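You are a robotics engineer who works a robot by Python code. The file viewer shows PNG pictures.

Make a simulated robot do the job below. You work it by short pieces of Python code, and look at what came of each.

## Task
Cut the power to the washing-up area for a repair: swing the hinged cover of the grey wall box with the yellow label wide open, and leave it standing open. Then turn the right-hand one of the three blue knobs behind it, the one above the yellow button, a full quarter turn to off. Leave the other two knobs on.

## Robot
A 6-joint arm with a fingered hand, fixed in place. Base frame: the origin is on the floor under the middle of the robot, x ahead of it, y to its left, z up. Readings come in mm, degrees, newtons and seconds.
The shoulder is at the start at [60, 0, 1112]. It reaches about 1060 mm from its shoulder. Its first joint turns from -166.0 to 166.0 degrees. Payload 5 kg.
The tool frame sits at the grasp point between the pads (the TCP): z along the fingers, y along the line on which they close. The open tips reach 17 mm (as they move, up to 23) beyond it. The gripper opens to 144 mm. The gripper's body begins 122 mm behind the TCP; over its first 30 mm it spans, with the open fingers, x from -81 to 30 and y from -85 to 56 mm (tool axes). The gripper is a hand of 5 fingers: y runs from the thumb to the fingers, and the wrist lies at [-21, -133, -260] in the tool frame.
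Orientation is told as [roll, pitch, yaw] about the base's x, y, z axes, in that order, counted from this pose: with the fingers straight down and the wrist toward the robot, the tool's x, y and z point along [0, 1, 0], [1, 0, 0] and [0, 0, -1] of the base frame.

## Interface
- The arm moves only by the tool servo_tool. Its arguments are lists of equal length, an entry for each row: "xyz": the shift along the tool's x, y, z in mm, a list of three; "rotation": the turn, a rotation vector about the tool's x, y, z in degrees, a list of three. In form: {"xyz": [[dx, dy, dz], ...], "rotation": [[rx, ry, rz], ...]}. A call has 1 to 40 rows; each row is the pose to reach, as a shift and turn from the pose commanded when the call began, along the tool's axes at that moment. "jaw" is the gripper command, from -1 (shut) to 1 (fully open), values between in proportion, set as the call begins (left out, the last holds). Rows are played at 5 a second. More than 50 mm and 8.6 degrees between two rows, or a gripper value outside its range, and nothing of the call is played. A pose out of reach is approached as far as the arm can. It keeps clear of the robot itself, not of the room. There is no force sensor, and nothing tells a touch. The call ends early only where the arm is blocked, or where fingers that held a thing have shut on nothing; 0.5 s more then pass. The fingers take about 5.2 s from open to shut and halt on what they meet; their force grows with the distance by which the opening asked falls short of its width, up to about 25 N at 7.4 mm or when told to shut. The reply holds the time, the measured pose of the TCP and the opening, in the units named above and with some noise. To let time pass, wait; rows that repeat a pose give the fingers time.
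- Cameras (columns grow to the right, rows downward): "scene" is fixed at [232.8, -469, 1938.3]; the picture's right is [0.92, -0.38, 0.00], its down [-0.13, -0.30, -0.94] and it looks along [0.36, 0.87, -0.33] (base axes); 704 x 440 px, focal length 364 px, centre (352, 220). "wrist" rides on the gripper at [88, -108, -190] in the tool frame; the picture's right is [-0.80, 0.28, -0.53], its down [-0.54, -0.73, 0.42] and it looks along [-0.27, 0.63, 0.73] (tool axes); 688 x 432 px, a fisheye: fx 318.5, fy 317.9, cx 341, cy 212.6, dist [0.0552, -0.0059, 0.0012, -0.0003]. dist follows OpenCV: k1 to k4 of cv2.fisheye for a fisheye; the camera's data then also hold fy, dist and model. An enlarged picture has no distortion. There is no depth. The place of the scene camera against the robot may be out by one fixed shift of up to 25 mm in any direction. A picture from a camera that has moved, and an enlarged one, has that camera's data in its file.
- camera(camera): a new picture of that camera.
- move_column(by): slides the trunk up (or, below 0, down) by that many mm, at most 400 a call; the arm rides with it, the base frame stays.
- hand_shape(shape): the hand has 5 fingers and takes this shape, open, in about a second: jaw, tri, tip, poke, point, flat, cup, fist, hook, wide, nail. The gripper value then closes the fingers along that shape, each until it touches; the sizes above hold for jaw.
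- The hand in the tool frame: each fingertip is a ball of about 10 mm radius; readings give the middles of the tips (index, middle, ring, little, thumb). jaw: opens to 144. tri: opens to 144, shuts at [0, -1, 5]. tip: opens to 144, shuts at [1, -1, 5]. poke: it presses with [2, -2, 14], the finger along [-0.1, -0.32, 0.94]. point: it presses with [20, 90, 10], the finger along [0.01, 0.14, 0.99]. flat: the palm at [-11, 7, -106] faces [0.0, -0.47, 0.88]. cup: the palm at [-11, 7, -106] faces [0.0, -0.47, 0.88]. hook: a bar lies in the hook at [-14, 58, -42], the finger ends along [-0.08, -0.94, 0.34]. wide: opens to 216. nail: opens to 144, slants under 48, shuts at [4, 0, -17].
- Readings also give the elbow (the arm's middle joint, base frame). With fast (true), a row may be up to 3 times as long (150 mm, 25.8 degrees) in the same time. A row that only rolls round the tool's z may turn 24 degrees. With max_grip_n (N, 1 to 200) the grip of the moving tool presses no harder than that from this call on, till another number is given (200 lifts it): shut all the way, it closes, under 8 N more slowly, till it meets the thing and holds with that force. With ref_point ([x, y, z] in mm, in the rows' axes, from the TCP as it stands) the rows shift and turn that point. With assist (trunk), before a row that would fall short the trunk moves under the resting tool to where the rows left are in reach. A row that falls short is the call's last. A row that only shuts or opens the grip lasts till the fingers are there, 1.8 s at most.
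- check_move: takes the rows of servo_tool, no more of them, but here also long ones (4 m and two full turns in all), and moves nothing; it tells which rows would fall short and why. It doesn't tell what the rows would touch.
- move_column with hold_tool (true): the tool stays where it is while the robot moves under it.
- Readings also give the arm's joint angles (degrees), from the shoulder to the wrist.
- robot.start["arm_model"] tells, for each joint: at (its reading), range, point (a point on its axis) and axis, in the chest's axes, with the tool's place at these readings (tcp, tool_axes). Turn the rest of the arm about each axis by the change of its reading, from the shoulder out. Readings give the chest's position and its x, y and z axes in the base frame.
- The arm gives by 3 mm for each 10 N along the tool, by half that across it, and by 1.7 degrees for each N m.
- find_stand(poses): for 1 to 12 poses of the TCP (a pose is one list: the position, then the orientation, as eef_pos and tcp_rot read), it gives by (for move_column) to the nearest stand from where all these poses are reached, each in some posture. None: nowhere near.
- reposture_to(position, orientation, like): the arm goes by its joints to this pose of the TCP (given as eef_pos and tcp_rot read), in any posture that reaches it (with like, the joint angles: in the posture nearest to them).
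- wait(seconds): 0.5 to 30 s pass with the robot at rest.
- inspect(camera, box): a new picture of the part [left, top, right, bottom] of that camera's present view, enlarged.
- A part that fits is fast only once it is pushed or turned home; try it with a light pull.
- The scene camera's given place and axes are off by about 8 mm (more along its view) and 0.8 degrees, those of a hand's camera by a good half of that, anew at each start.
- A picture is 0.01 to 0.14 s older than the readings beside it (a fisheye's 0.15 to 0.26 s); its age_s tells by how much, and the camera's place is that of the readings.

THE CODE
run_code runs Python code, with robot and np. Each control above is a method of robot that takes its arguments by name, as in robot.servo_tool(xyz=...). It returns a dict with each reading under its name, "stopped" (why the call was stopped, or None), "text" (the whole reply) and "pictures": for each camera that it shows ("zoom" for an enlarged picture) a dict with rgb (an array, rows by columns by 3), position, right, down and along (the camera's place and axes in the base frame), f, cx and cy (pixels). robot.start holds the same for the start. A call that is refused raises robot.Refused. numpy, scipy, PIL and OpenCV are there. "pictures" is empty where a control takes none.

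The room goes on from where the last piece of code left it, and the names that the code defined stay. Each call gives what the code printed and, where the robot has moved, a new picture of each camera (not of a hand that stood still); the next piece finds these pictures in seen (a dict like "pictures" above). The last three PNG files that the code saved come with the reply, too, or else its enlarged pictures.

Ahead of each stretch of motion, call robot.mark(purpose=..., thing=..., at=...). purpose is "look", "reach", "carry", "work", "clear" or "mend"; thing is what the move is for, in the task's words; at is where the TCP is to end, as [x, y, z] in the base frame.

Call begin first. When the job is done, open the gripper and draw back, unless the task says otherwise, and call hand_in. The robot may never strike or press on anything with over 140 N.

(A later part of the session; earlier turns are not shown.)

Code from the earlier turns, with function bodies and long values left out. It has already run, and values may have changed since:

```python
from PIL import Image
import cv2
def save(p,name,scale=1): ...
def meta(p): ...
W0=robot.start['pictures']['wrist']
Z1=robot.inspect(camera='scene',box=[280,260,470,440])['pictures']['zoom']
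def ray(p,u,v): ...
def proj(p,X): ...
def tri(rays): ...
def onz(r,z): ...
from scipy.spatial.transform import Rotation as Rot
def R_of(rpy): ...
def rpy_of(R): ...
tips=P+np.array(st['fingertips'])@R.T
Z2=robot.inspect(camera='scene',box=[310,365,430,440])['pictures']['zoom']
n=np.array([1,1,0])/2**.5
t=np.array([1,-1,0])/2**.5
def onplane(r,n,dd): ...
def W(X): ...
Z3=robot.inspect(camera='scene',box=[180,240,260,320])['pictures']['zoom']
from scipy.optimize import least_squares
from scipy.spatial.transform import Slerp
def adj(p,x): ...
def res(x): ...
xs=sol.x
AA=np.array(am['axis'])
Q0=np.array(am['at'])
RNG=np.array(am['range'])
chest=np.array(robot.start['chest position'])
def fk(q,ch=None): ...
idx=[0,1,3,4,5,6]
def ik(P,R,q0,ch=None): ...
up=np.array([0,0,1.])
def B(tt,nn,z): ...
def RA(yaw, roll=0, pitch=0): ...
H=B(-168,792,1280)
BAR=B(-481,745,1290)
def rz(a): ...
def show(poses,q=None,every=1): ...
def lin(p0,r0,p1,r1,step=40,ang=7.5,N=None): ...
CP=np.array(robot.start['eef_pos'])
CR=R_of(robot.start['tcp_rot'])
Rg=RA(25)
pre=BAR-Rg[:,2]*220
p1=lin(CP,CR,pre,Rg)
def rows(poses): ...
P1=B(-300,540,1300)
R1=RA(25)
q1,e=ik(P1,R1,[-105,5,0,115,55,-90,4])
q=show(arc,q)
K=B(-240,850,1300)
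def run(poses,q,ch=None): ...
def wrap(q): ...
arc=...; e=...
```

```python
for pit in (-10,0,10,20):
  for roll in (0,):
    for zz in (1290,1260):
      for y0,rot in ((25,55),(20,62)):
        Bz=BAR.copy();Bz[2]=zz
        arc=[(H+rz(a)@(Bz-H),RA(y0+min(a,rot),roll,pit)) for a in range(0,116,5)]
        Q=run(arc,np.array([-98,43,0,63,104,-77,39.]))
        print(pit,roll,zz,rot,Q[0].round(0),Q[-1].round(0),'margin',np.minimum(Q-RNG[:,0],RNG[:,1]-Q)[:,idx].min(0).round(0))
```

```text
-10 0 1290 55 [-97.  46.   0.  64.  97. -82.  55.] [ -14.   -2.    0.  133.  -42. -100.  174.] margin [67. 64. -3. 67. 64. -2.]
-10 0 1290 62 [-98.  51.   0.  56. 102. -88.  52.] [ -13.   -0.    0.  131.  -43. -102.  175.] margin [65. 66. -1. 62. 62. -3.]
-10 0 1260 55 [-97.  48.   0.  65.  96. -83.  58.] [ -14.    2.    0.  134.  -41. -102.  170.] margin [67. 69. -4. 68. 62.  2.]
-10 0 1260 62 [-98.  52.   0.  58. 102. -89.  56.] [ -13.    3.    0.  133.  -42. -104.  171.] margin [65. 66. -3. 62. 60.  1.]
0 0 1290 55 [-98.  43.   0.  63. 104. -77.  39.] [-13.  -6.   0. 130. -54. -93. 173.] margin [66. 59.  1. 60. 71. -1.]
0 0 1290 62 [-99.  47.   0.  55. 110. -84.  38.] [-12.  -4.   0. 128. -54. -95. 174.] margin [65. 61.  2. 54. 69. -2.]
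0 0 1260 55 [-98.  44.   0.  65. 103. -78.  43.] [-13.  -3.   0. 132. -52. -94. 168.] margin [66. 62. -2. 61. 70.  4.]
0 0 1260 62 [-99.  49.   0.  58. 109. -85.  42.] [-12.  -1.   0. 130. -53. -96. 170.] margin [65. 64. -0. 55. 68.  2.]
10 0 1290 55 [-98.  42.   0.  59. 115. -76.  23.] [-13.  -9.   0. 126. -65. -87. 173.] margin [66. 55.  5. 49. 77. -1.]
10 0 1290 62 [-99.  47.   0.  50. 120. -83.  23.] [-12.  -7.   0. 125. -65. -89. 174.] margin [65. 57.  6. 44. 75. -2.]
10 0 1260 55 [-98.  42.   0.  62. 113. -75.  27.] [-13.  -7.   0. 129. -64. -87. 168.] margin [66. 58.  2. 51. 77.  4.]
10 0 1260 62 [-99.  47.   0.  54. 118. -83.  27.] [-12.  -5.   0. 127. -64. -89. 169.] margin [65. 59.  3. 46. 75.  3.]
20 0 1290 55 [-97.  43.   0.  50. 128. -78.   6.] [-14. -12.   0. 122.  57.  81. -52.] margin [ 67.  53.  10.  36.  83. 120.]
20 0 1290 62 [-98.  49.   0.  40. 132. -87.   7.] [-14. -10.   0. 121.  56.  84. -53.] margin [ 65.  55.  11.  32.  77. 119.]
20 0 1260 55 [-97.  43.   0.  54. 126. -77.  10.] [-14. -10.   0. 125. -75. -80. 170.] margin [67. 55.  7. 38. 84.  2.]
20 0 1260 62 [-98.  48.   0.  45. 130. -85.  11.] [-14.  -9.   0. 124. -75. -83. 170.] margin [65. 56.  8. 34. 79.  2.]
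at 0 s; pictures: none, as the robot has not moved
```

```python
HB=np.array([[x,y,z] for x in(-82,34) for y in (-94,103) for z in (-60,16)]+[[88,-108,-190]])
for P1,R1 in [(B(-300,540,1300),RA(25,0,6)),(B(-340,520,1285),RA(25,0,6)),(B(-300,510,1300),RA(30,0,6)),(B(-370,530,1285),RA(25,0,6))]:
    q1,e=ik(P1,R1,[-105,5,0,115,105,-90,50]);mx=[];dv=[];zz=[]
    for s_ in np.linspace(0,1,41):
        p,r,pts=fk(Q0+(q1-Q0)*s_);mx.append(((p+HB@r.T)@n).max());dv.append(np.linalg.norm(np.cross(p-CP,P1-CP))/np.linalg.norm(P1-CP));zz.append(p[2])
    print(W(P1),q1.round(0),max(mx),max(dv),min(zz))
```

```text
[-300.  540. 1300.] [-105.   -2.    0.  120.  111.  -85.   49.] 762.8727086829392 187.62768865036304 1272.3
[-340.  520. 1285.] [-110.    3.    0.  117.  115.  -91.   53.] 772.9296396302894 217.82011551149787 1272.3
[-300.  510. 1300.] [-107.   -8.    0.  126.  108.  -82.   48.] 743.1914266402893 182.88137194263322 1272.2465650794297
[-370.  530. 1285.] [-110.    8.    0.  111.  115.  -92.   52.] 787.6103742325794 229.13864540378165 1272.3
at 0 s; pictures: none, as the robot has not moved
```

```python
P1,R1=B(-300,510,1295),RA(30,0,6)
q1,e=ik(P1,R1,[-105,5,0,115,105,-90,50])
robot.mark(purpose='reach',thing='handle of the hinged cover of the grey wall box',at=P1.round(0).tolist())
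r=robot.reposture_to(position=P1.tolist(),orientation=rpy_of(R1).tolist(),like=q1.tolist())
print(r['text']);CP,CR=P1.copy(),R1.copy();last=r
```

```text
t: 6.0
eef_pos: [147.9, 573.5, 1293.6]
tcp_rot: [84.1, 0.3, -14.8]
opening: 144.1
shape: jaw
fingertips: [[9.3, 80.8, 5.0], [-15.6, 82.1, 5.9], [-39.2, 82.9, -0.3], [-60.8, 80.3, -26.5], [0.1, -83.8, 2.8]]
joint angles: [-106.9, -7.7, 0.0, 126.9, 107.2, -81.9, 49.6]
elbow: [59.2, -5.1, 1466.1]
trunk travel left (down, up): [-521.0, 69.0]
chest position: [-1.3, 0.9, 1111.4]
chest axes: [[1.0, 0.0, 0.0004], [0.0, 1.0, -0.0013], [-0.0004, 0.0013, 1.0]]
at 6 s; pictures: scene, wrist
```

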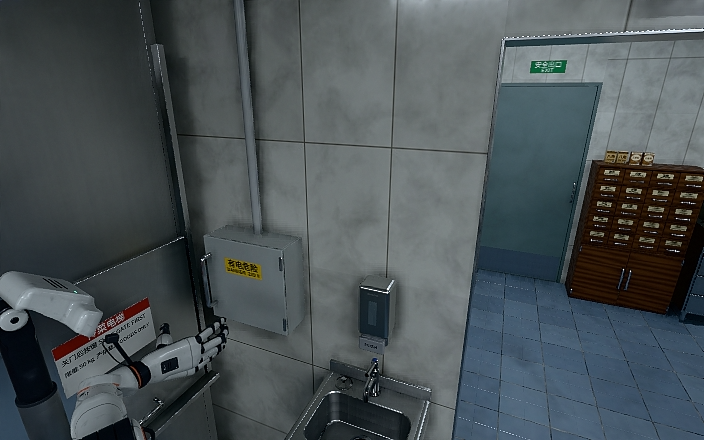

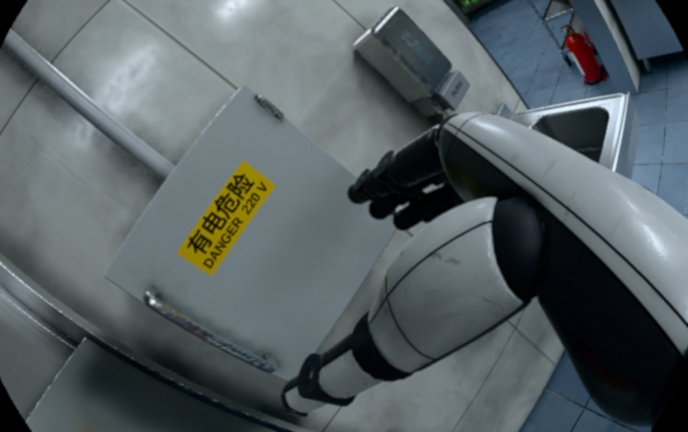

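```python
W1=seen['wrist'];S1=seen['scene']
def big(p,name,g=0.7,marks=None,sc=2):
    im=cv2.resize(np.asarray(p['rgb']).astype(np.uint8),None,fx=sc,fy=sc,interpolation=cv2.INTER_CUBIC)
    im=np.ascontiguousarray((255*(im/255.)**g).astype(np.uint8))
    if marks is not None:
        for q in proj(p,marks)*sc:
            if np.all(np.abs(q)<5000): cv2.drawMarker(im,(int(round(q[0])),int(round(q[1]))),(255,0,0),cv2.MARKER_CROSS,12,1)
    Image.fromarray(im).save(name)
def zoom(cam,box): return robot.inspect(camera=cam,box=[int(b) for b in box])['pictures']['zoom']
A1=zoom('wrist',[90,70,310,290]);A2=zoom('wrist',[90,240,330,400]);A3=zoom('scene',[190,220,310,340])
for p in(A1,A2,A3):print(meta(p))
big(A1,'a1.png');big(A2,'a2.png');big(A3,'a3.png')
```

```text
{'position': array([  -1.1,  425.8, 1401.5]), 'right': array([ 0.115, -0.666, -0.737]), 'down': array([-0.609,  0.539, -0.582]), 'along': array([ 0.784,  0.516, -0.344]), 'f': 733.7, 'cx': 759.7, 'cy': 449.1, 'age_s': 0.181}
{'position': array([  -1.1,  425.8, 1401.5]), 'right': array([ 0.115, -0.666, -0.737]), 'down': array([-0.609,  0.539, -0.582]), 'along': array([ 0.784,  0.516, -0.344]), 'f': 645.4, 'cx': 710.1, 'cy': 50.5, 'age_s': 0.181}
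{'position': array([ 232.8, -469. , 1938.3]), 'right': array([ 0.924, -0.382,  0.   ]), 'down': array([-0.126, -0.303, -0.945]), 'along': array([ 0.361,  0.873, -0.328]), 'f': 1335.1, 'cx': 726.0, 'cy': 0.0, 'age_s': 0.109}
at 6 s; pictures: a1.png, a2.png, a3.png
```

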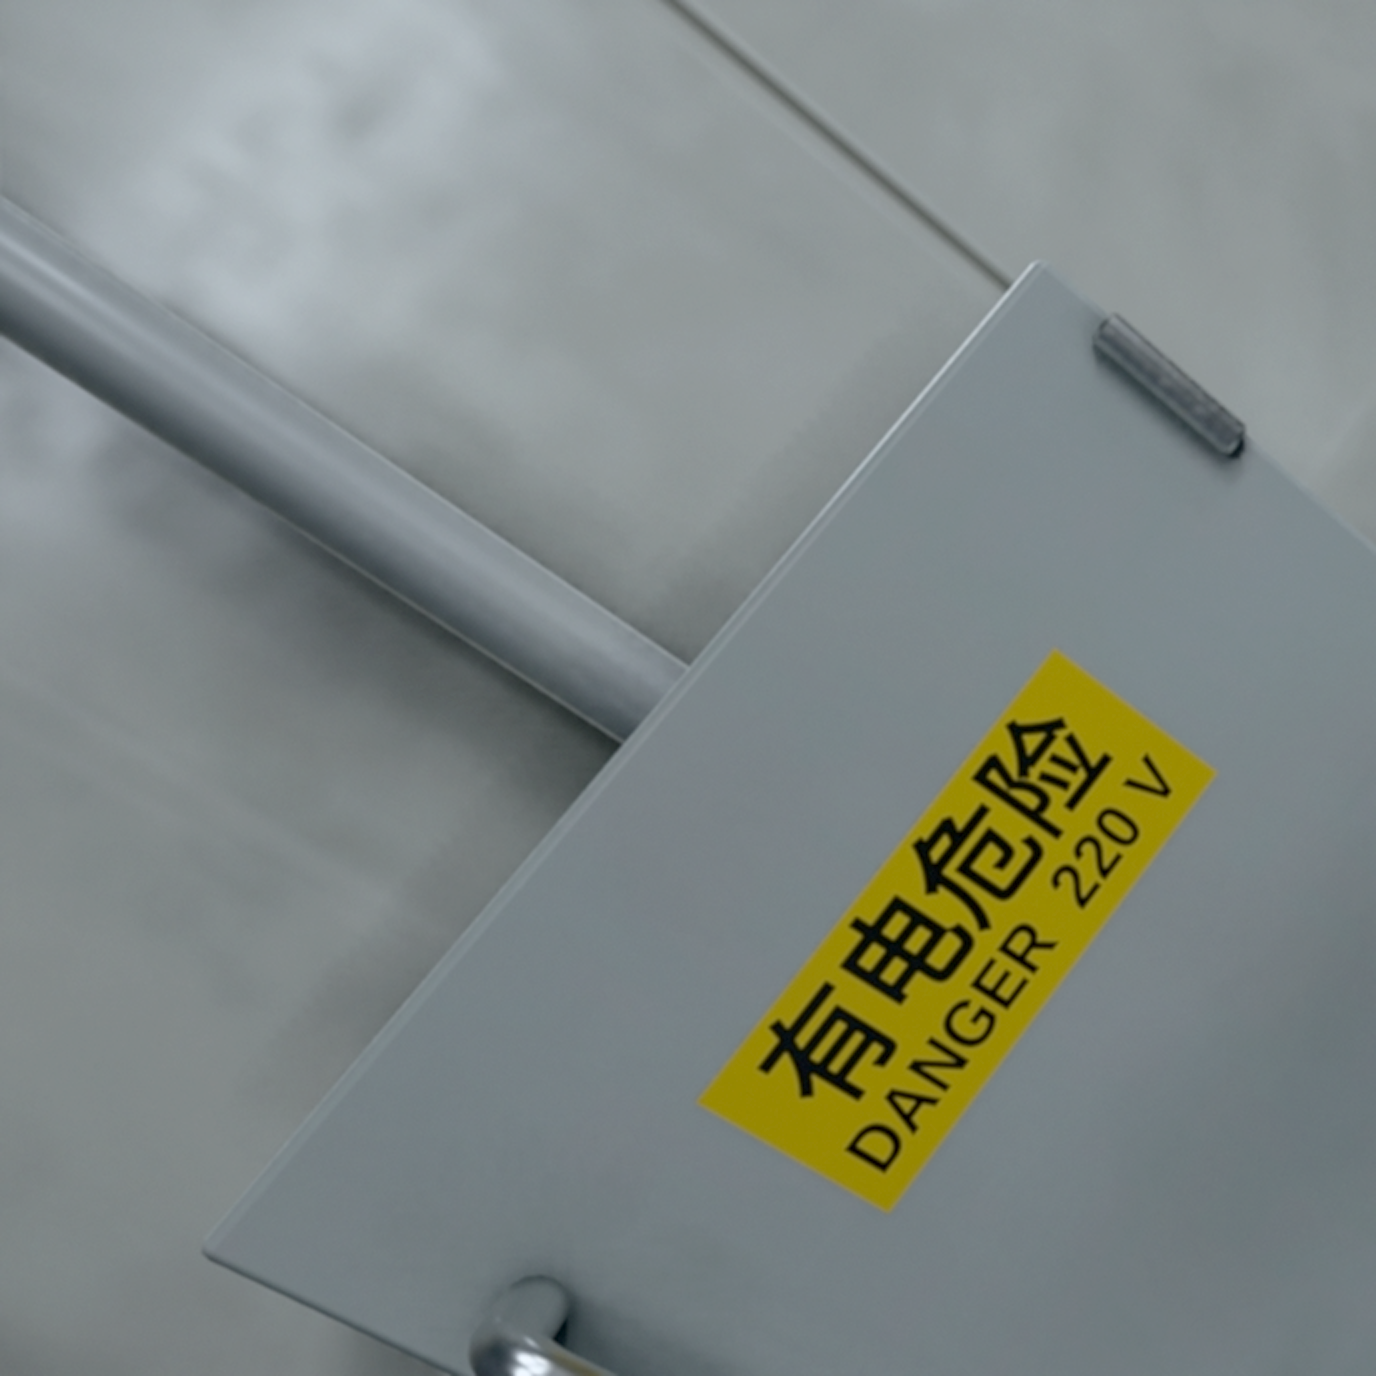

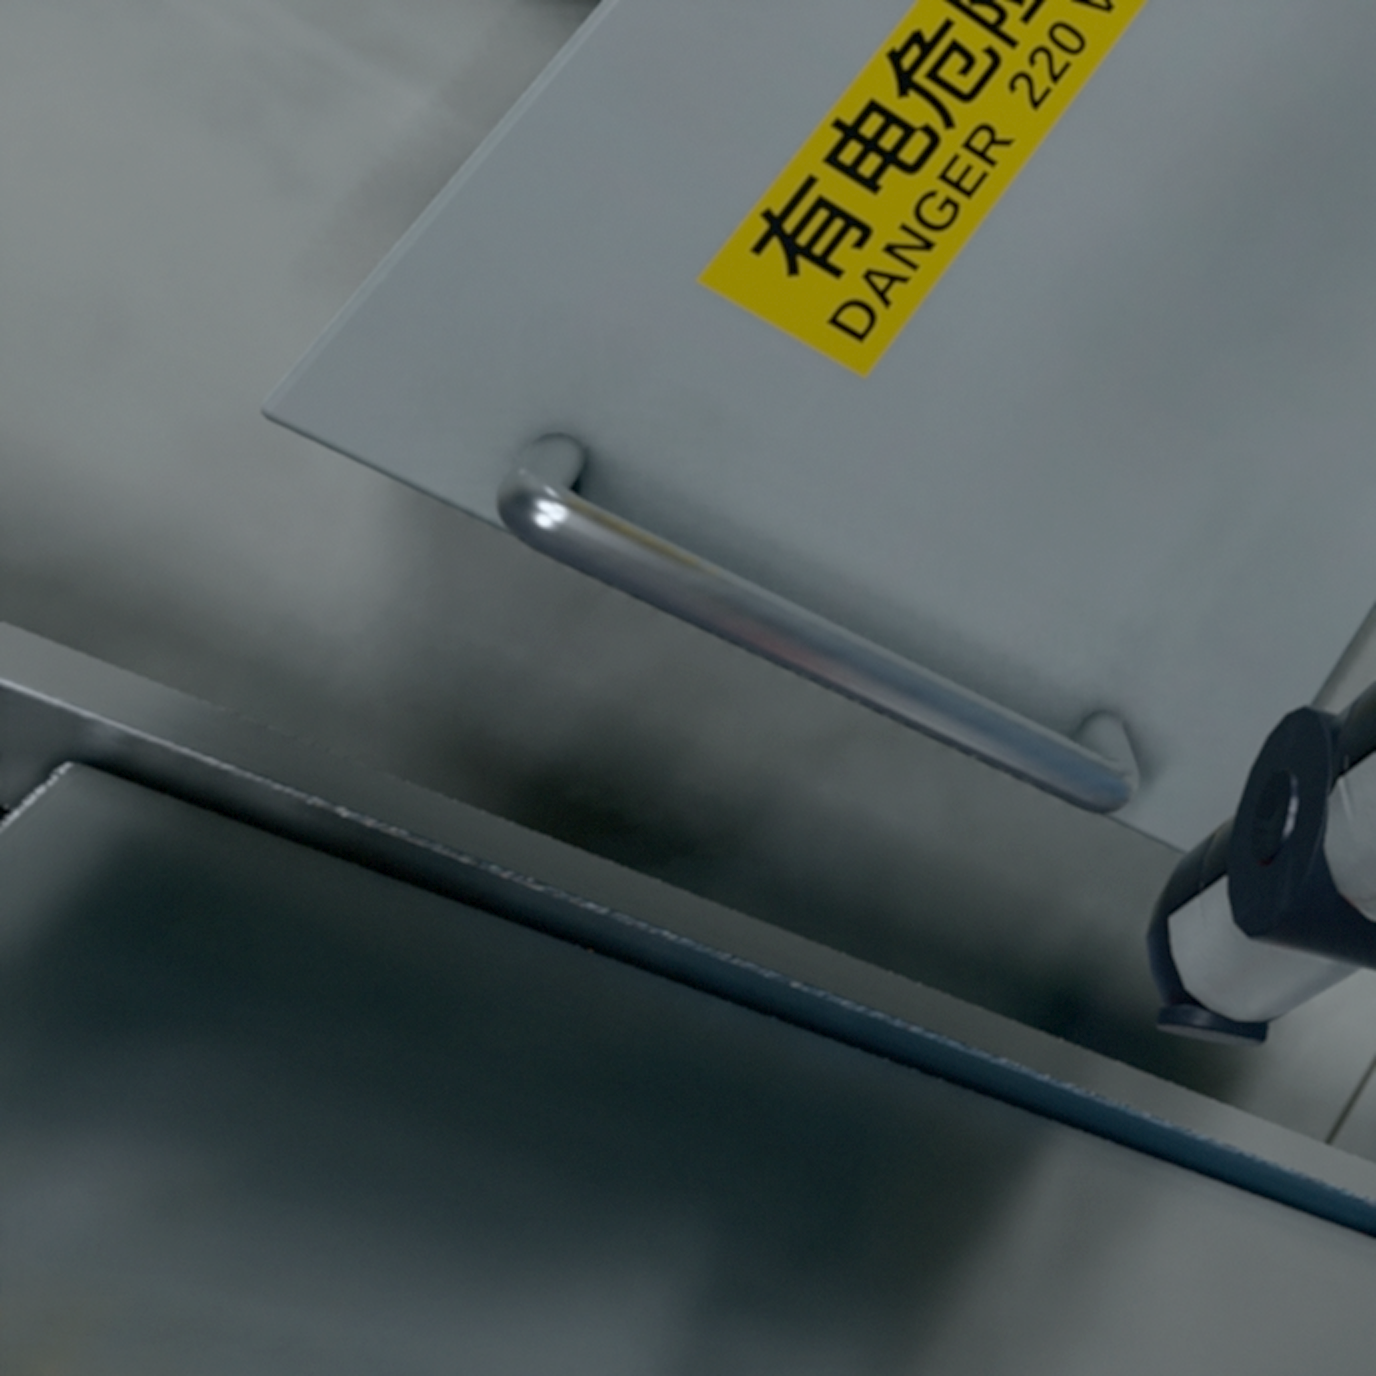

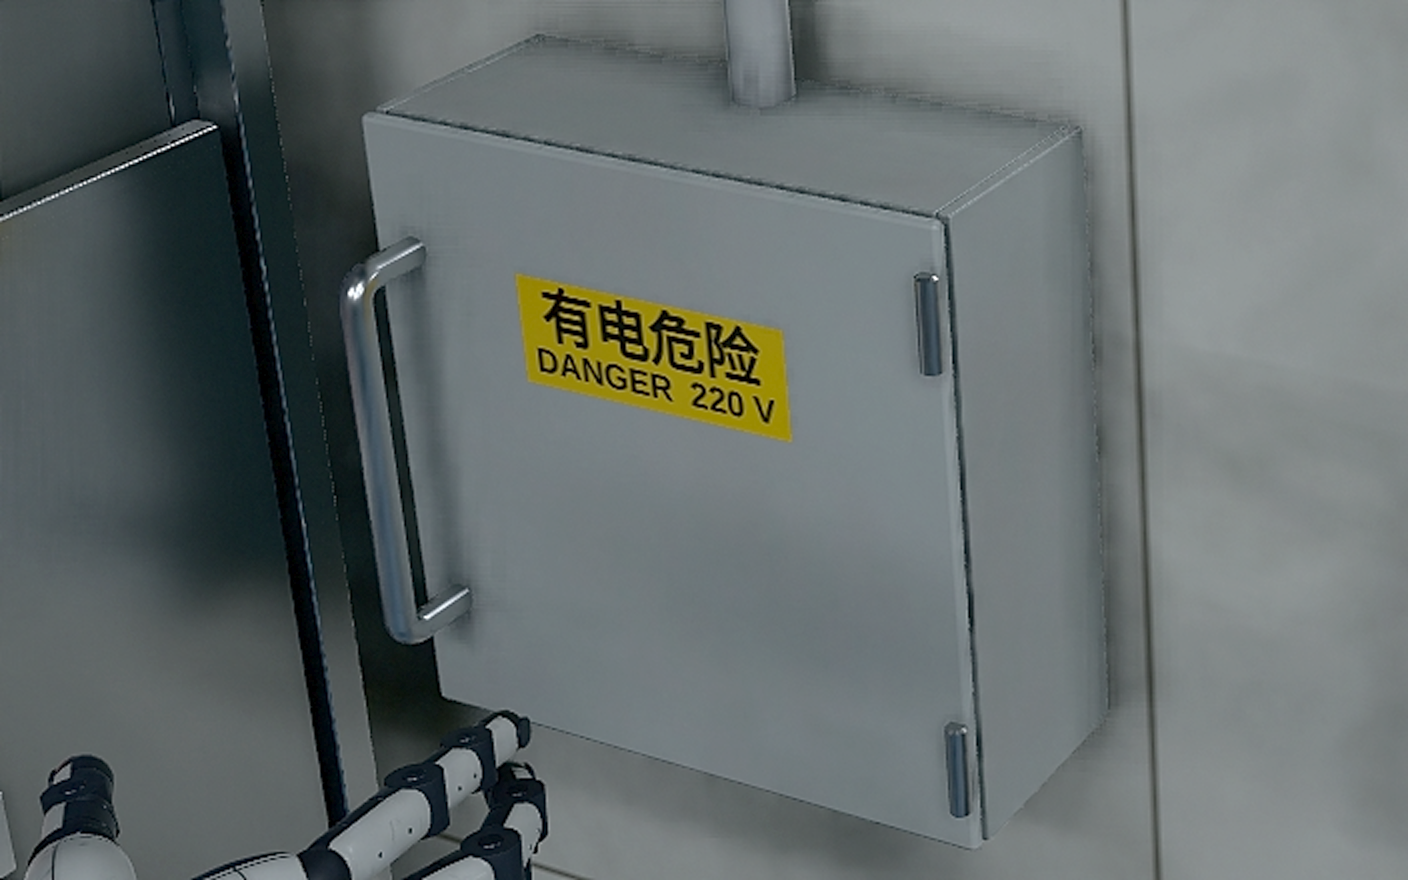

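```python
A4=zoom('wrist',[340,0,520,140]);A5=zoom('scene',[150,305,240,365]);A6=zoom('wrist',[325,140,445,245])
st1=last
tips1=np.array(st1['eef_pos'])+np.array(st1['fingertips'])@R_of(st1['tcp_rot']).T
big(A4,'a1.png');big(adj(A5,xs),'a2.png',marks=tips1);big(A6,'a3.png',marks=tips1,g=0.5)
print(meta(A4),meta(A6))
```

```text
{'position': array([  -1.1,  425.8, 1401.5]), 'right': array([ 0.115, -0.666, -0.737]), 'down': array([-0.609,  0.539, -0.582]), 'along': array([ 0.784,  0.516, -0.344]), 'f': 948.8, 'cx': 3.2, 'cy': 861.2, 'age_s': 0.181} {'position': array([  -1.1,  425.8, 1401.5]), 'right': array([ 0.115, -0.666, -0.737]), 'down': array([-0.609,  0.539, -0.582]), 'along': array([ 0.784,  0.516, -0.344]), 'f': 1751.9, 'cx': 89.1, 'cy': 460.9, 'age_s': 0.181}
at 6 s; pictures: a1.png, a2.png, a3.png
```

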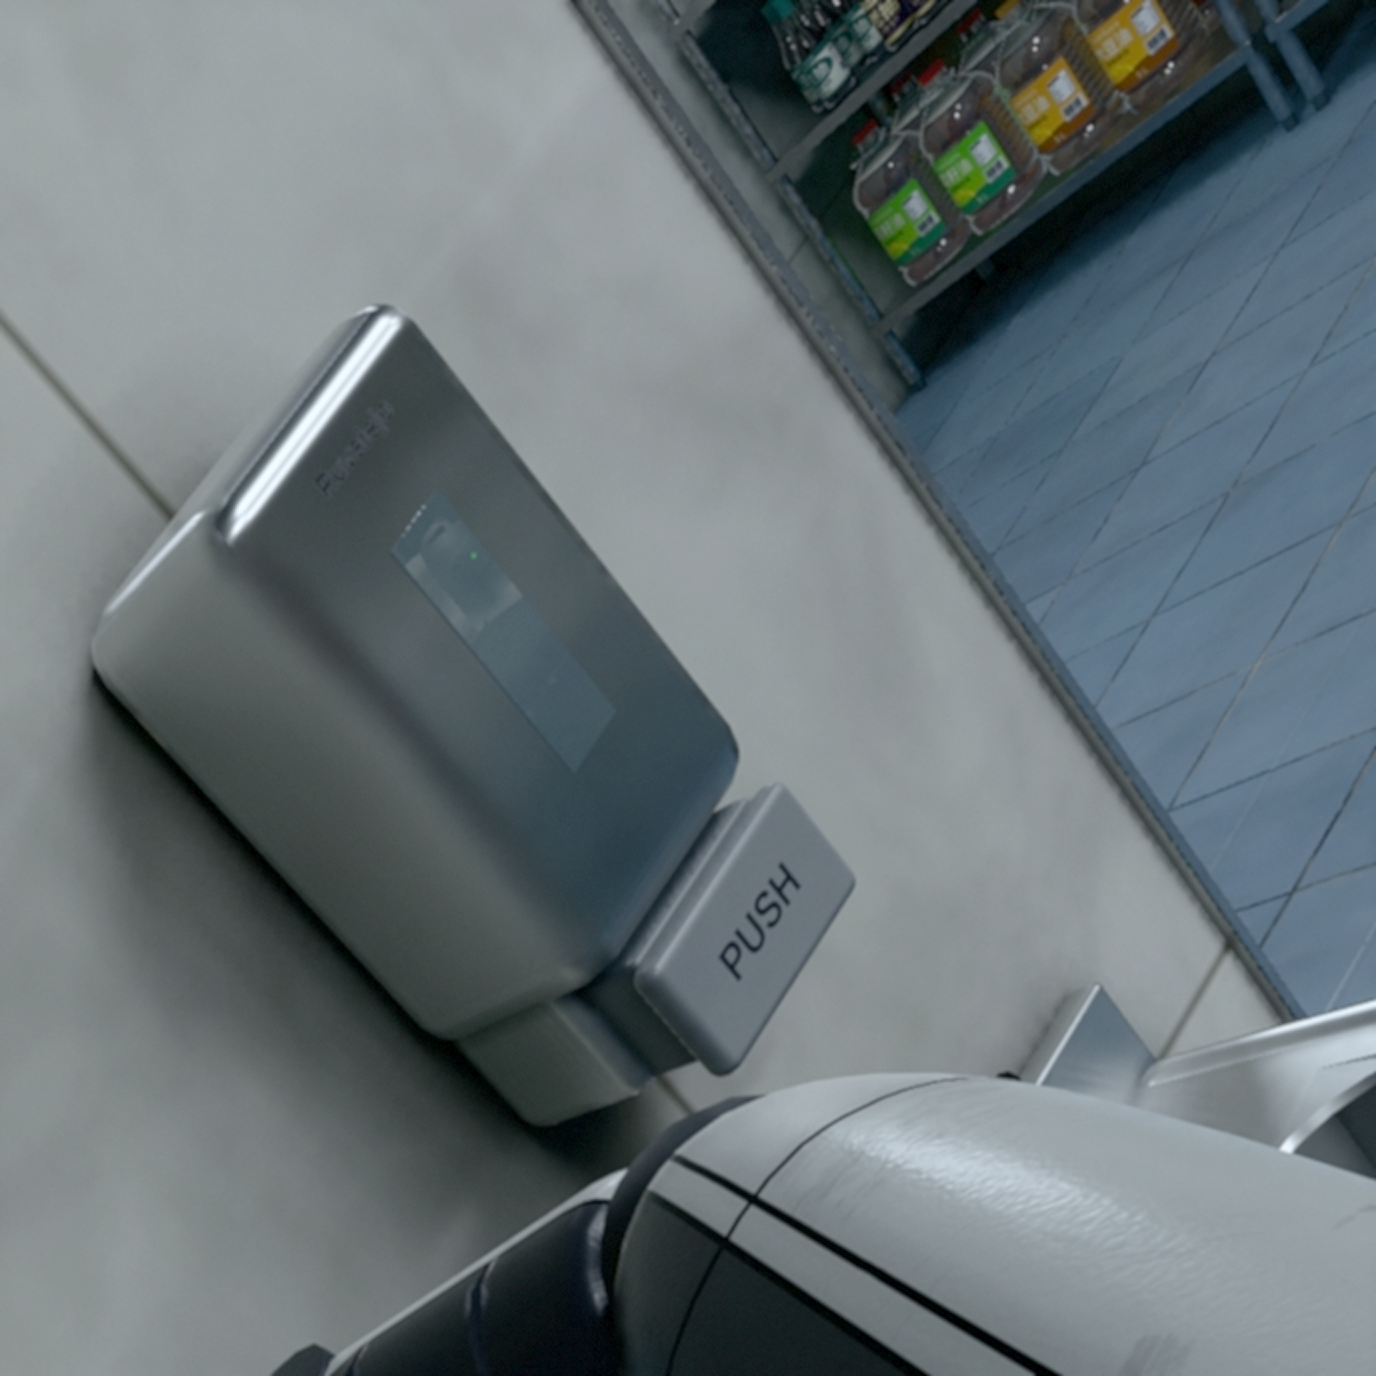

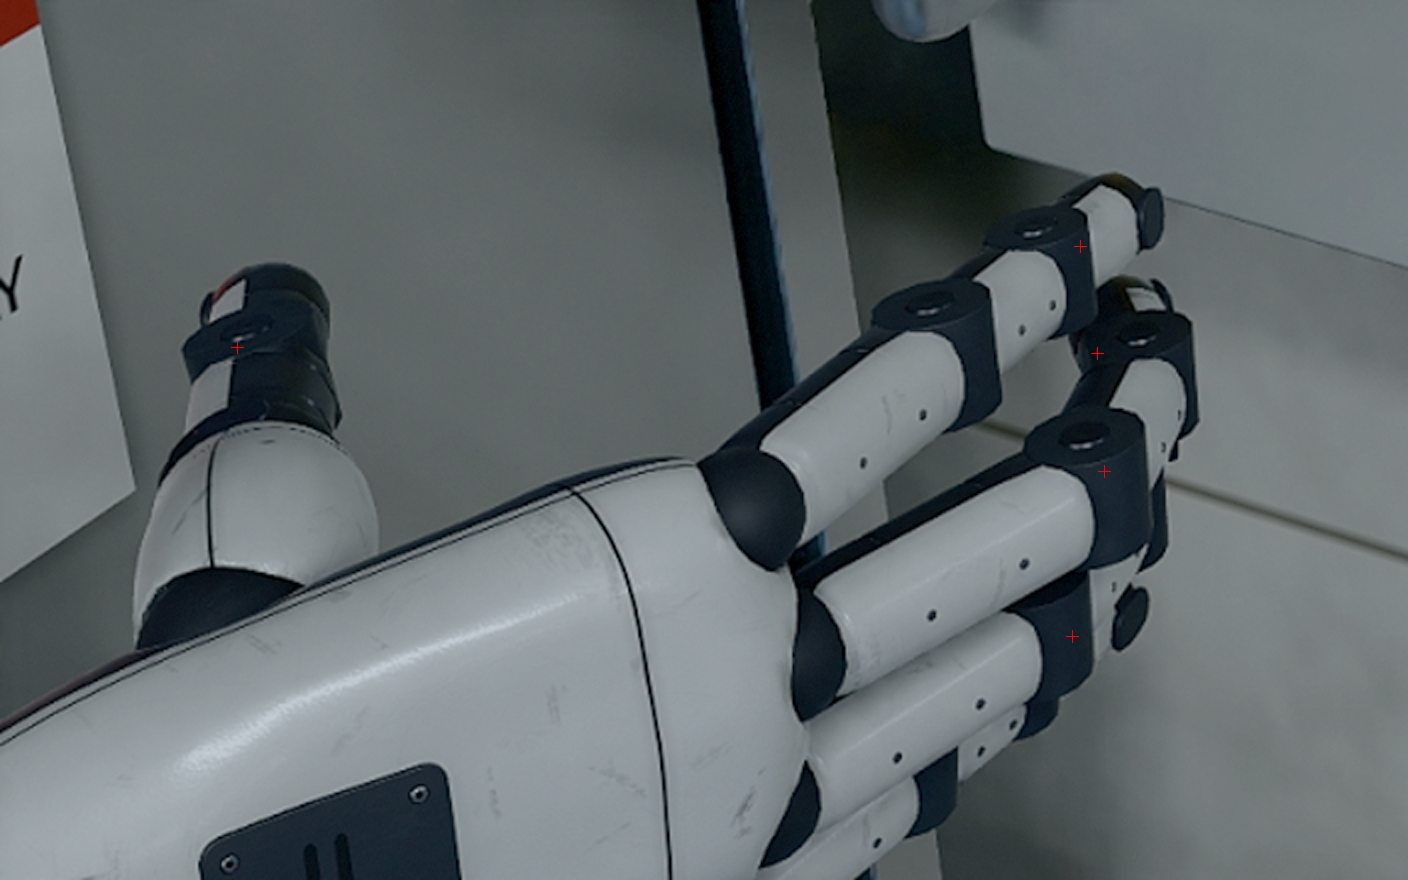

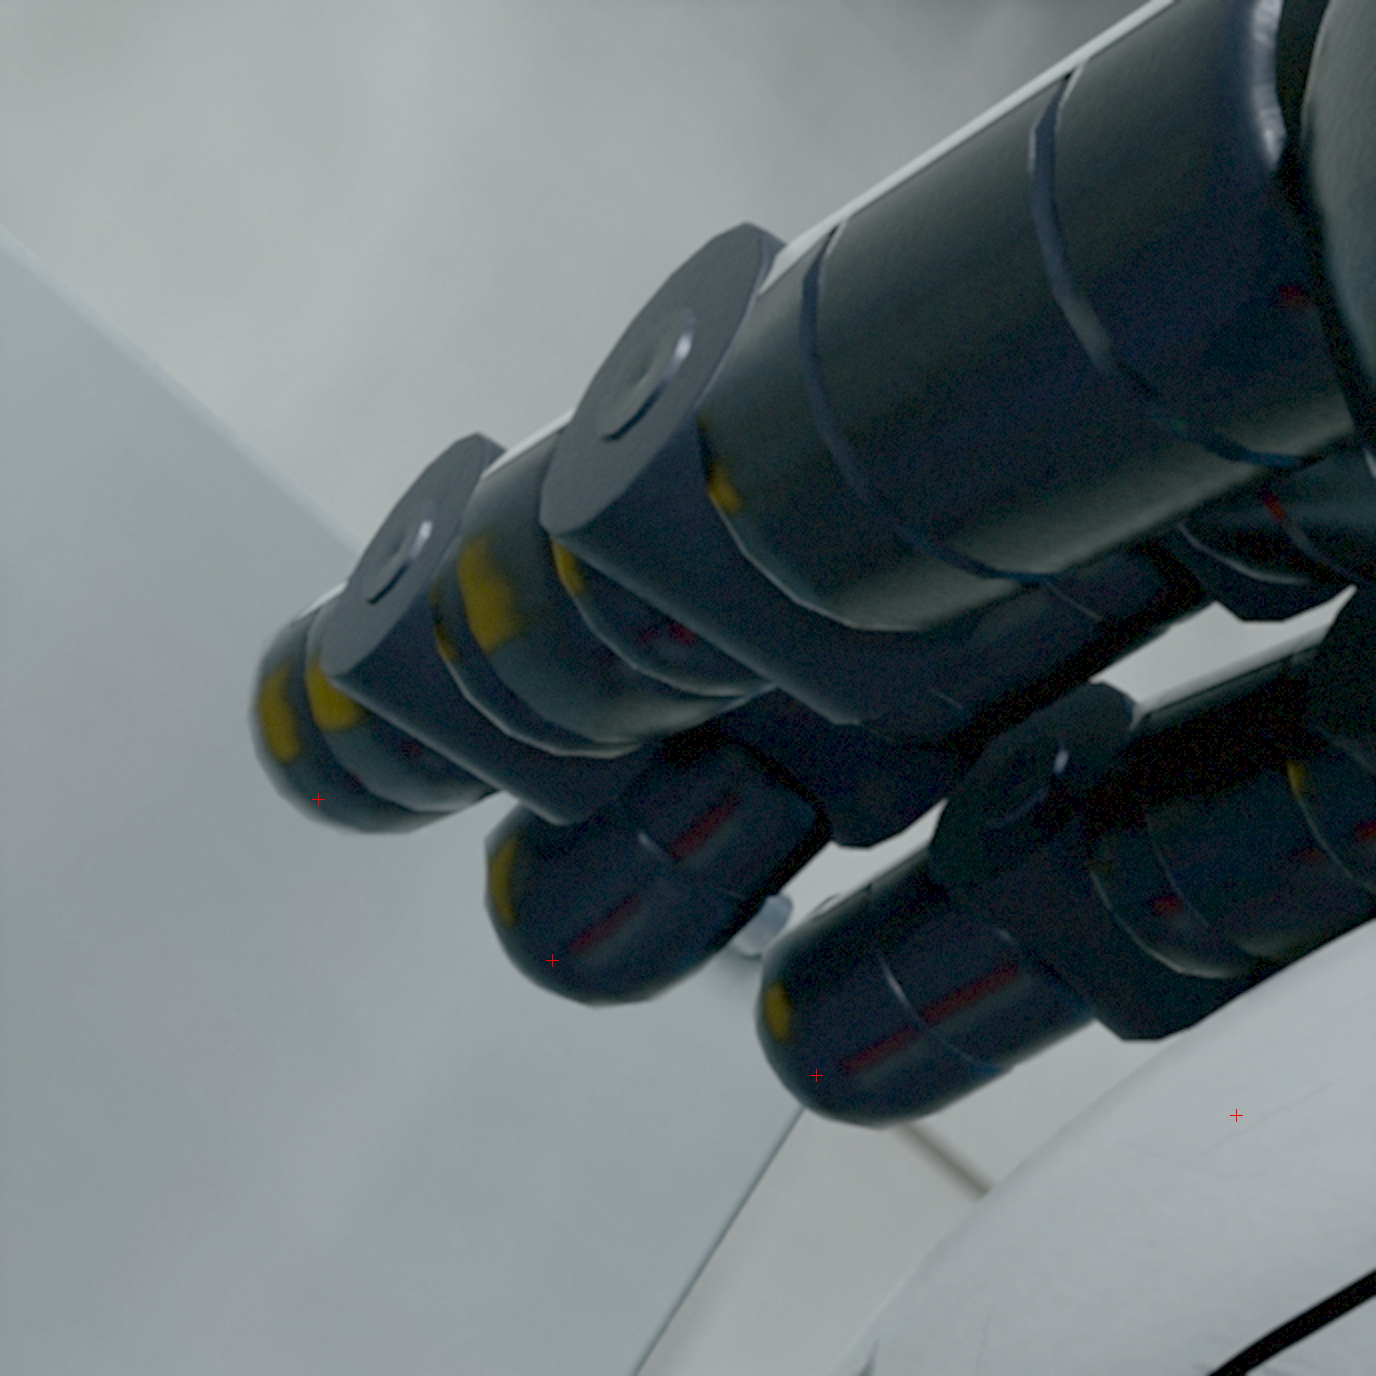

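```python
A7=zoom('wrist',[255,340,355,432]);big(A7,'a1.png',marks=tips1,g=0.5);print(meta(A7))
def adjw(p,x):
    # offset in camera's own axes
    q=dict(p);C=np.c_[p['right'],p['down'],p['along']]
    q['position']=np.array(p['position'])+C@x[:3]
    C2=C@Rot.from_rotvec(np.radians(x[3:6])).as_matrix()
    q['right'],q['down'],q['along']=C2.T
    return q
def iswrist(p): return abs(p['position'][2]-1938.3)>0.5
def cal(p,x=None):
    x=XC if x is None else x
    return adjw(p,x[6:12]) if iswrist(p) else adj(p,x[:6])
OBS={
'lab_tl':[(A1,697,1103),(A2,697,280),(A3,516,274),(Z3,750,190)],
'lab_tr':[(A1,1055,648),(A3,783,330),(Z3,1152,275)],
'lab_br':[(A1,1217,772),(A3,792,442),(Z3,1166,443)],
'lab_bl':[(A1,888,1213),(A2,864,377),(A3,529,380),(Z3,770,351)],
'door_tl':[(A1,202,1252),(A2,261,412),(A3,363,117)],
'door_tr':[(A1,1038,259),(A3,936,224)],
'hinge1_mid':[(A1,1170,386),(A3,929,324)],
'foot_top':[(A2,557,463),(A3,413,253),(Z3,598,158)],
'foot_bot':[(A2,1103,735),(A3,459,601),(Z3,668,678)],
'gate':[(A2,70,763),(A3,218,126)],
'push_ll':[(W0,181,87),(Z1,627,431),(A4,730,1075)],
'push_lr':[(W0,298,91),(Z1,743,462),(A4,857,884)],
'blue':[(W0,233,122),(Z1,705,489)],
'splash':[(W0,417,171),(Z1,978,634),(A4,1098,986)],
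'tile':[(W0,472,208),(Z1,1093,731),(A4,1229,947)],
'win_tl':[(Z1,673,200),(A4,390,549)],
'win_br':[(Z1,708,322),(A4,616,711)],
}
KNOWN=[(Z2,tips[1],1020,630,14),(Z2,tips[2],1092,705,14),(Z2,tips[3],1155,697,14),(A5,tips1[0],1108,220,10),(A5,tips1[1],1125,323,12),(A5,tips1[4],272,318,12),
       (A6,tips1[0],372,715,12),(A6,tips1[1],603,888,12),(A6,tips1[2],873,1012,12)]
def bundle(verbose=True):
    names=list(OBS)
    X0=np.concatenate([tri([ray(p,u/2,v/2) for p,u,v in OBS[k]])[0] for k in names])
    def f(x):
        r=list(x[:3]/15)+list(x[3:6]/0.5)+list(x[6:9]/3.5)+list(x[9:12]/0.35)
        pts=dict(zip(names,x[12:].reshape(-1,3)))
        for k in names:
            for p,u,v in OBS[k]:
                sg=np.hypot(2.0,2*p['f']*(0.002 if iswrist(p) else 0.0003))
                r+=list((proj(cal(p,x),pts[k])[0]*2-(u,v))/sg)
        for p,X,u,v,sg in KNOWN: r+=list((proj(cal(p,x),X)[0]*2-(u,v))/sg)
        r+=[(pts['lab_tl'][2]-pts['lab_tr'][2])/.3,(pts['lab_bl'][2]-pts['lab_br'][2])/.3,(pts['door_tl'][2]-pts['door_tr'][2])/.7]
        r+=list((pts['foot_top']-pts['foot_bot'])[:2]/.7)+list((pts['lab_tl']-pts['lab_bl'])[:2]/.3)+list((pts['lab_tr']-pts['lab_br'])[:2]/.3)
        d=pts['door_tr']-pts['door_tl'];nn=np.cross(up,d);nn/=np.linalg.norm(nn)
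        for k in('lab_tl','lab_tr','foot_top'): r.append((pts[k]-pts['door_tl'])@nn/1.0)
        return np.array(r)
    s=least_squares(f,np.r_[np.zeros(12),X0],loss='soft_l1')
    C=np.linalg.inv(s.jac.T@s.jac);sd=np.sqrt(np.diag(C))
    pts=dict(zip(names,s.x[12:].reshape(-1,3)))
    if verbose:
        print(s.x[:12],sd[:12],'rms',np.sqrt(np.mean(s.fun**2)),np.abs(s.fun).max())
        for i,k in enumerate(names): print(k,W(pts[k]).round(1),sd[12+3*i:15+3*i].round(1))
    return s.x[:12],pts
XC,PT=bundle()
```

```text
{'position': array([  -1.1,  425.8, 1401.5]), 'right': array([ 0.115, -0.666, -0.737]), 'down': array([-0.609,  0.539, -0.582]), 'along': array([ 0.784,  0.516, -0.344]), 'f': 1724.4, 'cx': 576.1, 'cy': -724.3, 'age_s': 0.181}
[ 7.246  4.243 11.556  0.082 -0.189  0.699 -2.312  4.864 11.75  -0.181
 -0.088 -0.042] [4.497 2.655 5.023 0.227 0.159 0.209 1.346 1.165 1.675 0.2   0.229 0.121] rms 0.5046112719906416 3.3571421060472844
lab_tl [-399.8  764.5 1391.3] [1.7 2.  1.2]
lab_tr [-240.4  765.2 1391.2] [1.5 1.5 1.2]
lab_br [-240.5  765.1 1332.2] [1.5 1.5 1.3]
lab_bl [-399.8  764.5 1332.3] [1.7 2.  1.3]
door_tl [-486.7  763.8 1460.4] [1.8 2.6 1.3]
door_tr [-151.8  766.8 1460.4] [1.8 1.5 1.3]
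hinge1_mid [-156.5  763.9 1411.2] [1.8 1.6 1.3]
foot_top [-464.4  763.9 1391. ] [1.7 2.6 1.5]
foot_bot [-464.4  763.7 1191.3] [1.8 2.6 2.1]
gate [-585.3  762.6 1441. ] [1.9 4.1 1.6]
push_ll [ 115.   803.3 1129.8] [2.4 1.8 2.3]
push_lr [ 200.3  802.3 1130.1] [2.5 1.7 2.3]
blue [ 156.1  854.3 1053.7] [5.1 7.  7.1]
splash [354.  892.  961.5] [3.8 2.5 3.7]
tile [440.  900.9 899.6] [4.3 2.7 4.2]
win_tl [ 145.3  803.8 1321. ] [2.4 1.5 1.6]
win_br [ 171.7  804.4 1233.8] [2.5 1.6 1.9]
at 6 s; pictures: a1.png
```

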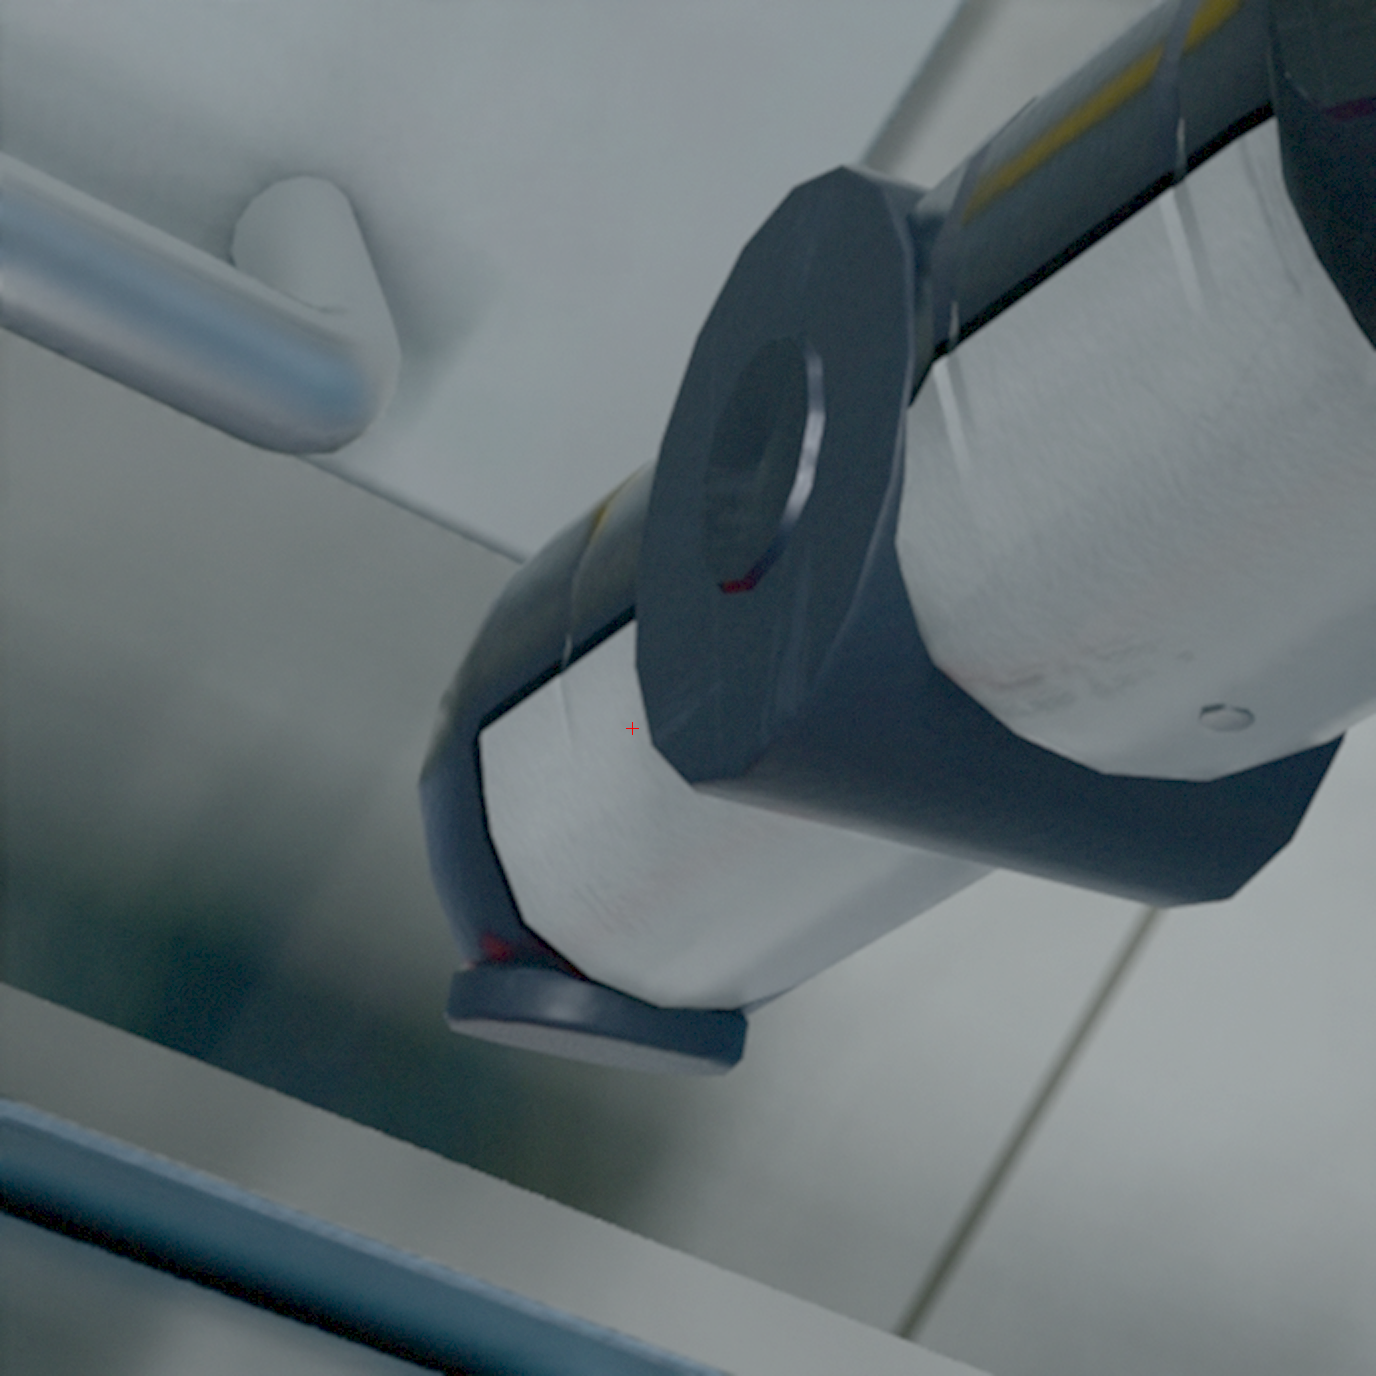

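```python
KNOWN.append((A7,tips1[4],645,778,15))
XC,PT=bundle()
d=PT['door_tr']-PT['door_tl'];d[2]=0;dt=d/np.linalg.norm(d);dn=np.cross(up,dt);print('door dir',np.degrees(np.arctan2(dt[1],dt[0])))
for p,u,v in [(A2,690,594),(A2,988,731),(A3,368,400),(A3,391.5,560),(Z3,521,300),(Z3,572,650),(Z3,497,300),(Z3,545,300)]:
    print(W(onplane(ray(cal(p),u/2,v/2),dt,PT['foot_top']@dt)))
for nm,u,v in [('hinge2',958,770),('br',977,850),('bl',441,695)]:
    print(nm,W(onplane(ray(cal(A3),u/2,v/2),dn,PT['hinge1_mid']@dn)))
for nm,u,v in [('back tr',1080,127),('gap tr',945,219),('back tl',540,37)]:
    print(nm,W(onz(ray(cal(A3),u/2,v/2),1460)))
A8=zoom('scene',[100,300,260,440]);big(A8,'a1.png')
```

```text
[ 6.548  4.485 11.776  0.064 -0.209  0.659 -2.27   4.827 12.345 -0.165
 -0.085 -0.028] [4.235 2.611 4.923 0.222 0.15  0.189 1.056 1.13  1.079 0.19  0.211 0.118] rms 0.5063683142069701 3.5270916140143056
lab_tl [-399.4  764.7 1391.1] [1.4 2.  1.2]
lab_tr [-240.2  765.4 1391.1] [1.4 1.5 1.2]
lab_br [-240.2  765.4 1332.1] [1.4 1.5 1.3]
lab_bl [-399.4  764.7 1332.2] [1.4 2.  1.3]
door_tl [-486.3  764.  1460.2] [1.5 2.5 1.3]
door_tr [-151.6  767.  1460.2] [1.7 1.5 1.2]
hinge1_mid [-156.3  764.1 1411. ] [1.7 1.6 1.2]
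foot_top [-464.   764.1 1390.9] [1.4 2.5 1.4]
foot_bot [-464.   764.  1191.2] [1.5 2.6 2.1]
gate [-584.7  762.8 1440.8] [1.6 4.  1.5]
push_ll [ 115.3  803.7 1129.6] [2.2 1.8 2.3]
push_lr [ 200.7  802.6 1129.9] [2.3 1.7 2.3]
blue [ 156.5  854.3 1053.8] [5.1 7.  7.1]
splash [354.5 892.5 961.1] [3.6 2.5 3.6]
tile [440.6 901.4 899.1] [4.  2.6 4.1]
win_tl [ 145.5  804.1 1320.8] [2.3 1.5 1.6]
win_br [ 171.9  804.7 1233.7] [2.4 1.6 1.9]
door dir -44.48366693728477
[-463.606  720.16  1341.819]
[-463.646  724.67  1242.747]
[-463.625  722.353 1328.348]
[-463.628  722.608 1237.598]
[-463.635  723.381 1357.204]
[-463.637  723.615 1225.413]
[-463.547  713.602 1361.677]
[-463.724  733.31  1352.662]
hinge2 [-156.927  764.103 1171.322]
br [-148.97   764.175 1127.358]
bl [-483.937  761.156 1129.047]
back tr [-153.119  896.833 1460.   ]
gap tr [-151.308  774.704 1460.   ]
back tl [-487.144  893.669 1460.   ]
at 6 s; pictures: a1.png
```

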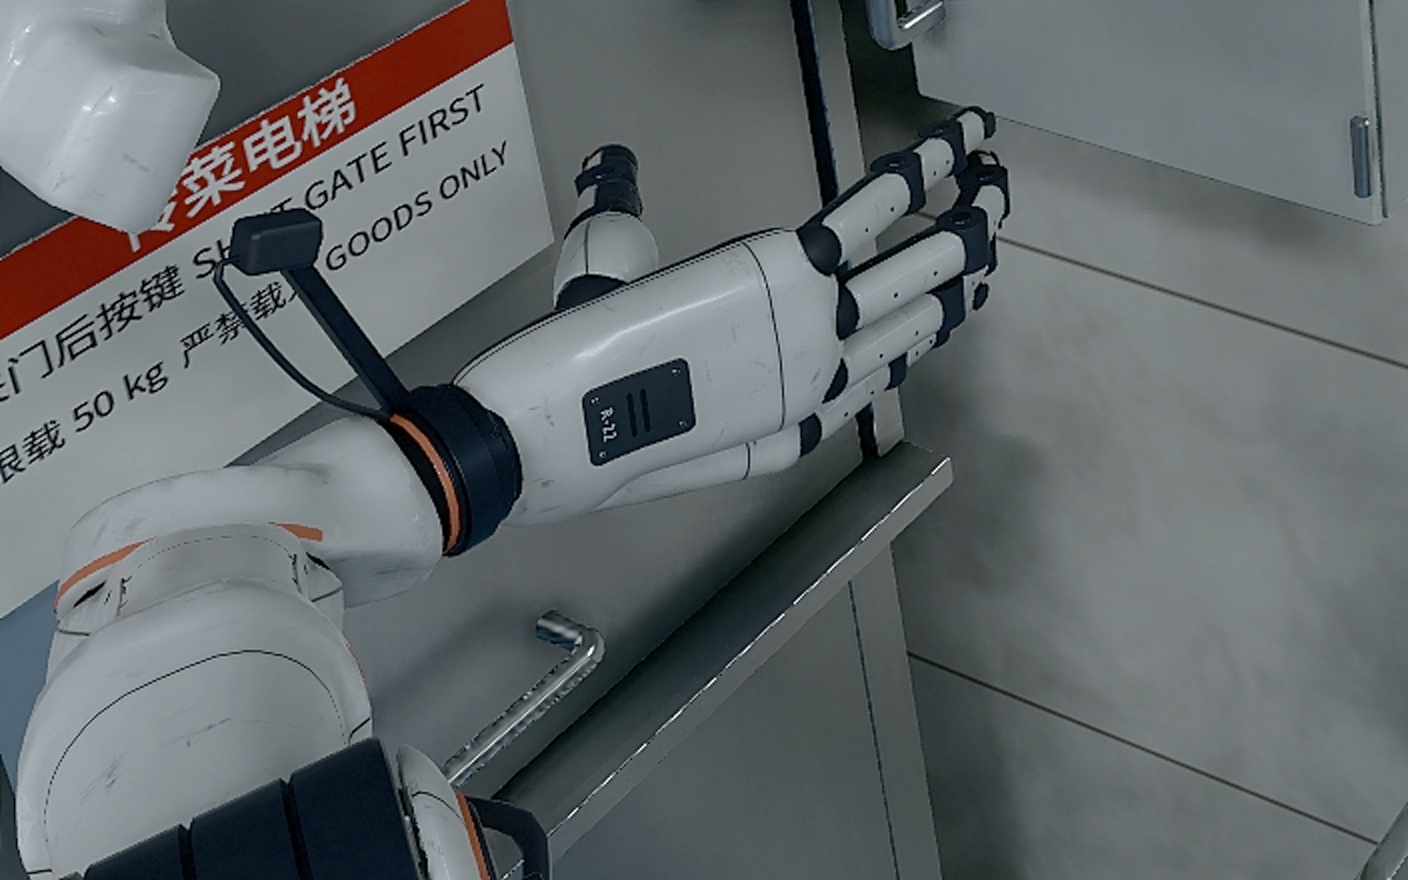

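```python
def axes_of(q):
    Rm=np.eye(3);out=[]
    for i in range(7):
        out.append(Rm@AA[i])
        if i!=2: Rm=Rm@Rot.from_rotvec(AA[i]/np.linalg.norm(AA[i])*np.radians(q[i]-Q0[i])).as_matrix()
    return np.array(out)
qn=np.array(last['joint angles']);p,r_,pts=fk(qn,np.array(last['chest position']));ax=axes_of(qn)
print(p,last['eef_pos'],W(pts[5]),[W(a) for a in ax[4:]])
A9=zoom('scene',[40,340,200,440])
big(cal(A9),'a1.png',marks=np.array([pts[5]+ax[5]*k for k in(0,25,50,75,100)]+[pts[5]+ax[6]*k for k in(50,100)]+[pts[5]-t*k for k in(60,)]))
p,r_,pts=fk(Q0);ax=axes_of(Q0)
big(cal(Z1),'a2.png',marks=np.array([pts[5]+ax[5]*k for k in(0,25,50,75,100)]+[pts[5]+ax[6]*k for k in(50,100)]))
H=B(-156.5,764.5,1280);BAR=B(-463.6,723,1270)
for y0 in(20,25,30):
    q,e=ik(BAR,RA(y0,0,6),qn);p,r_,pts=fk(q);print(y0,q.round(0),W(pts[5]),[W(a) for a in axes_of(q)[4:]])
```

```text
[ 146.649  571.451 1295.669] [147.9, 573.5, 1293.6] [-283.977  215.142 1301.556] [array([-0.77 ,  0.411, -0.487]), array([-0.621,  0.621,  0.479]), array([ 0.12 ,  0.989, -0.084])]
20 [-99.  41.   0.  65. 114. -84.  36.] [-499.499  432.118 1276.015] [array([-0.781,  0.561, -0.274]), array([-0.363,  0.692,  0.624]), array([ 0.294,  0.952, -0.083])]
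25 [-98.  37.   0.  71. 108. -77.  36.] [-474.01   430.097 1276.015] [array([-0.759,  0.569, -0.318]), array([-0.426,  0.658,  0.621]), array([ 0.21 ,  0.974, -0.083])]
30 [-97.  34.   0.  77. 102. -70.  37.] [-448.442  430.304 1276.016] [array([-0.735,  0.58 , -0.352]), array([-0.487,  0.619,  0.616]), array([ 0.124,  0.989, -0.083])]
at 6 s; pictures: a1.png, a2.png
```

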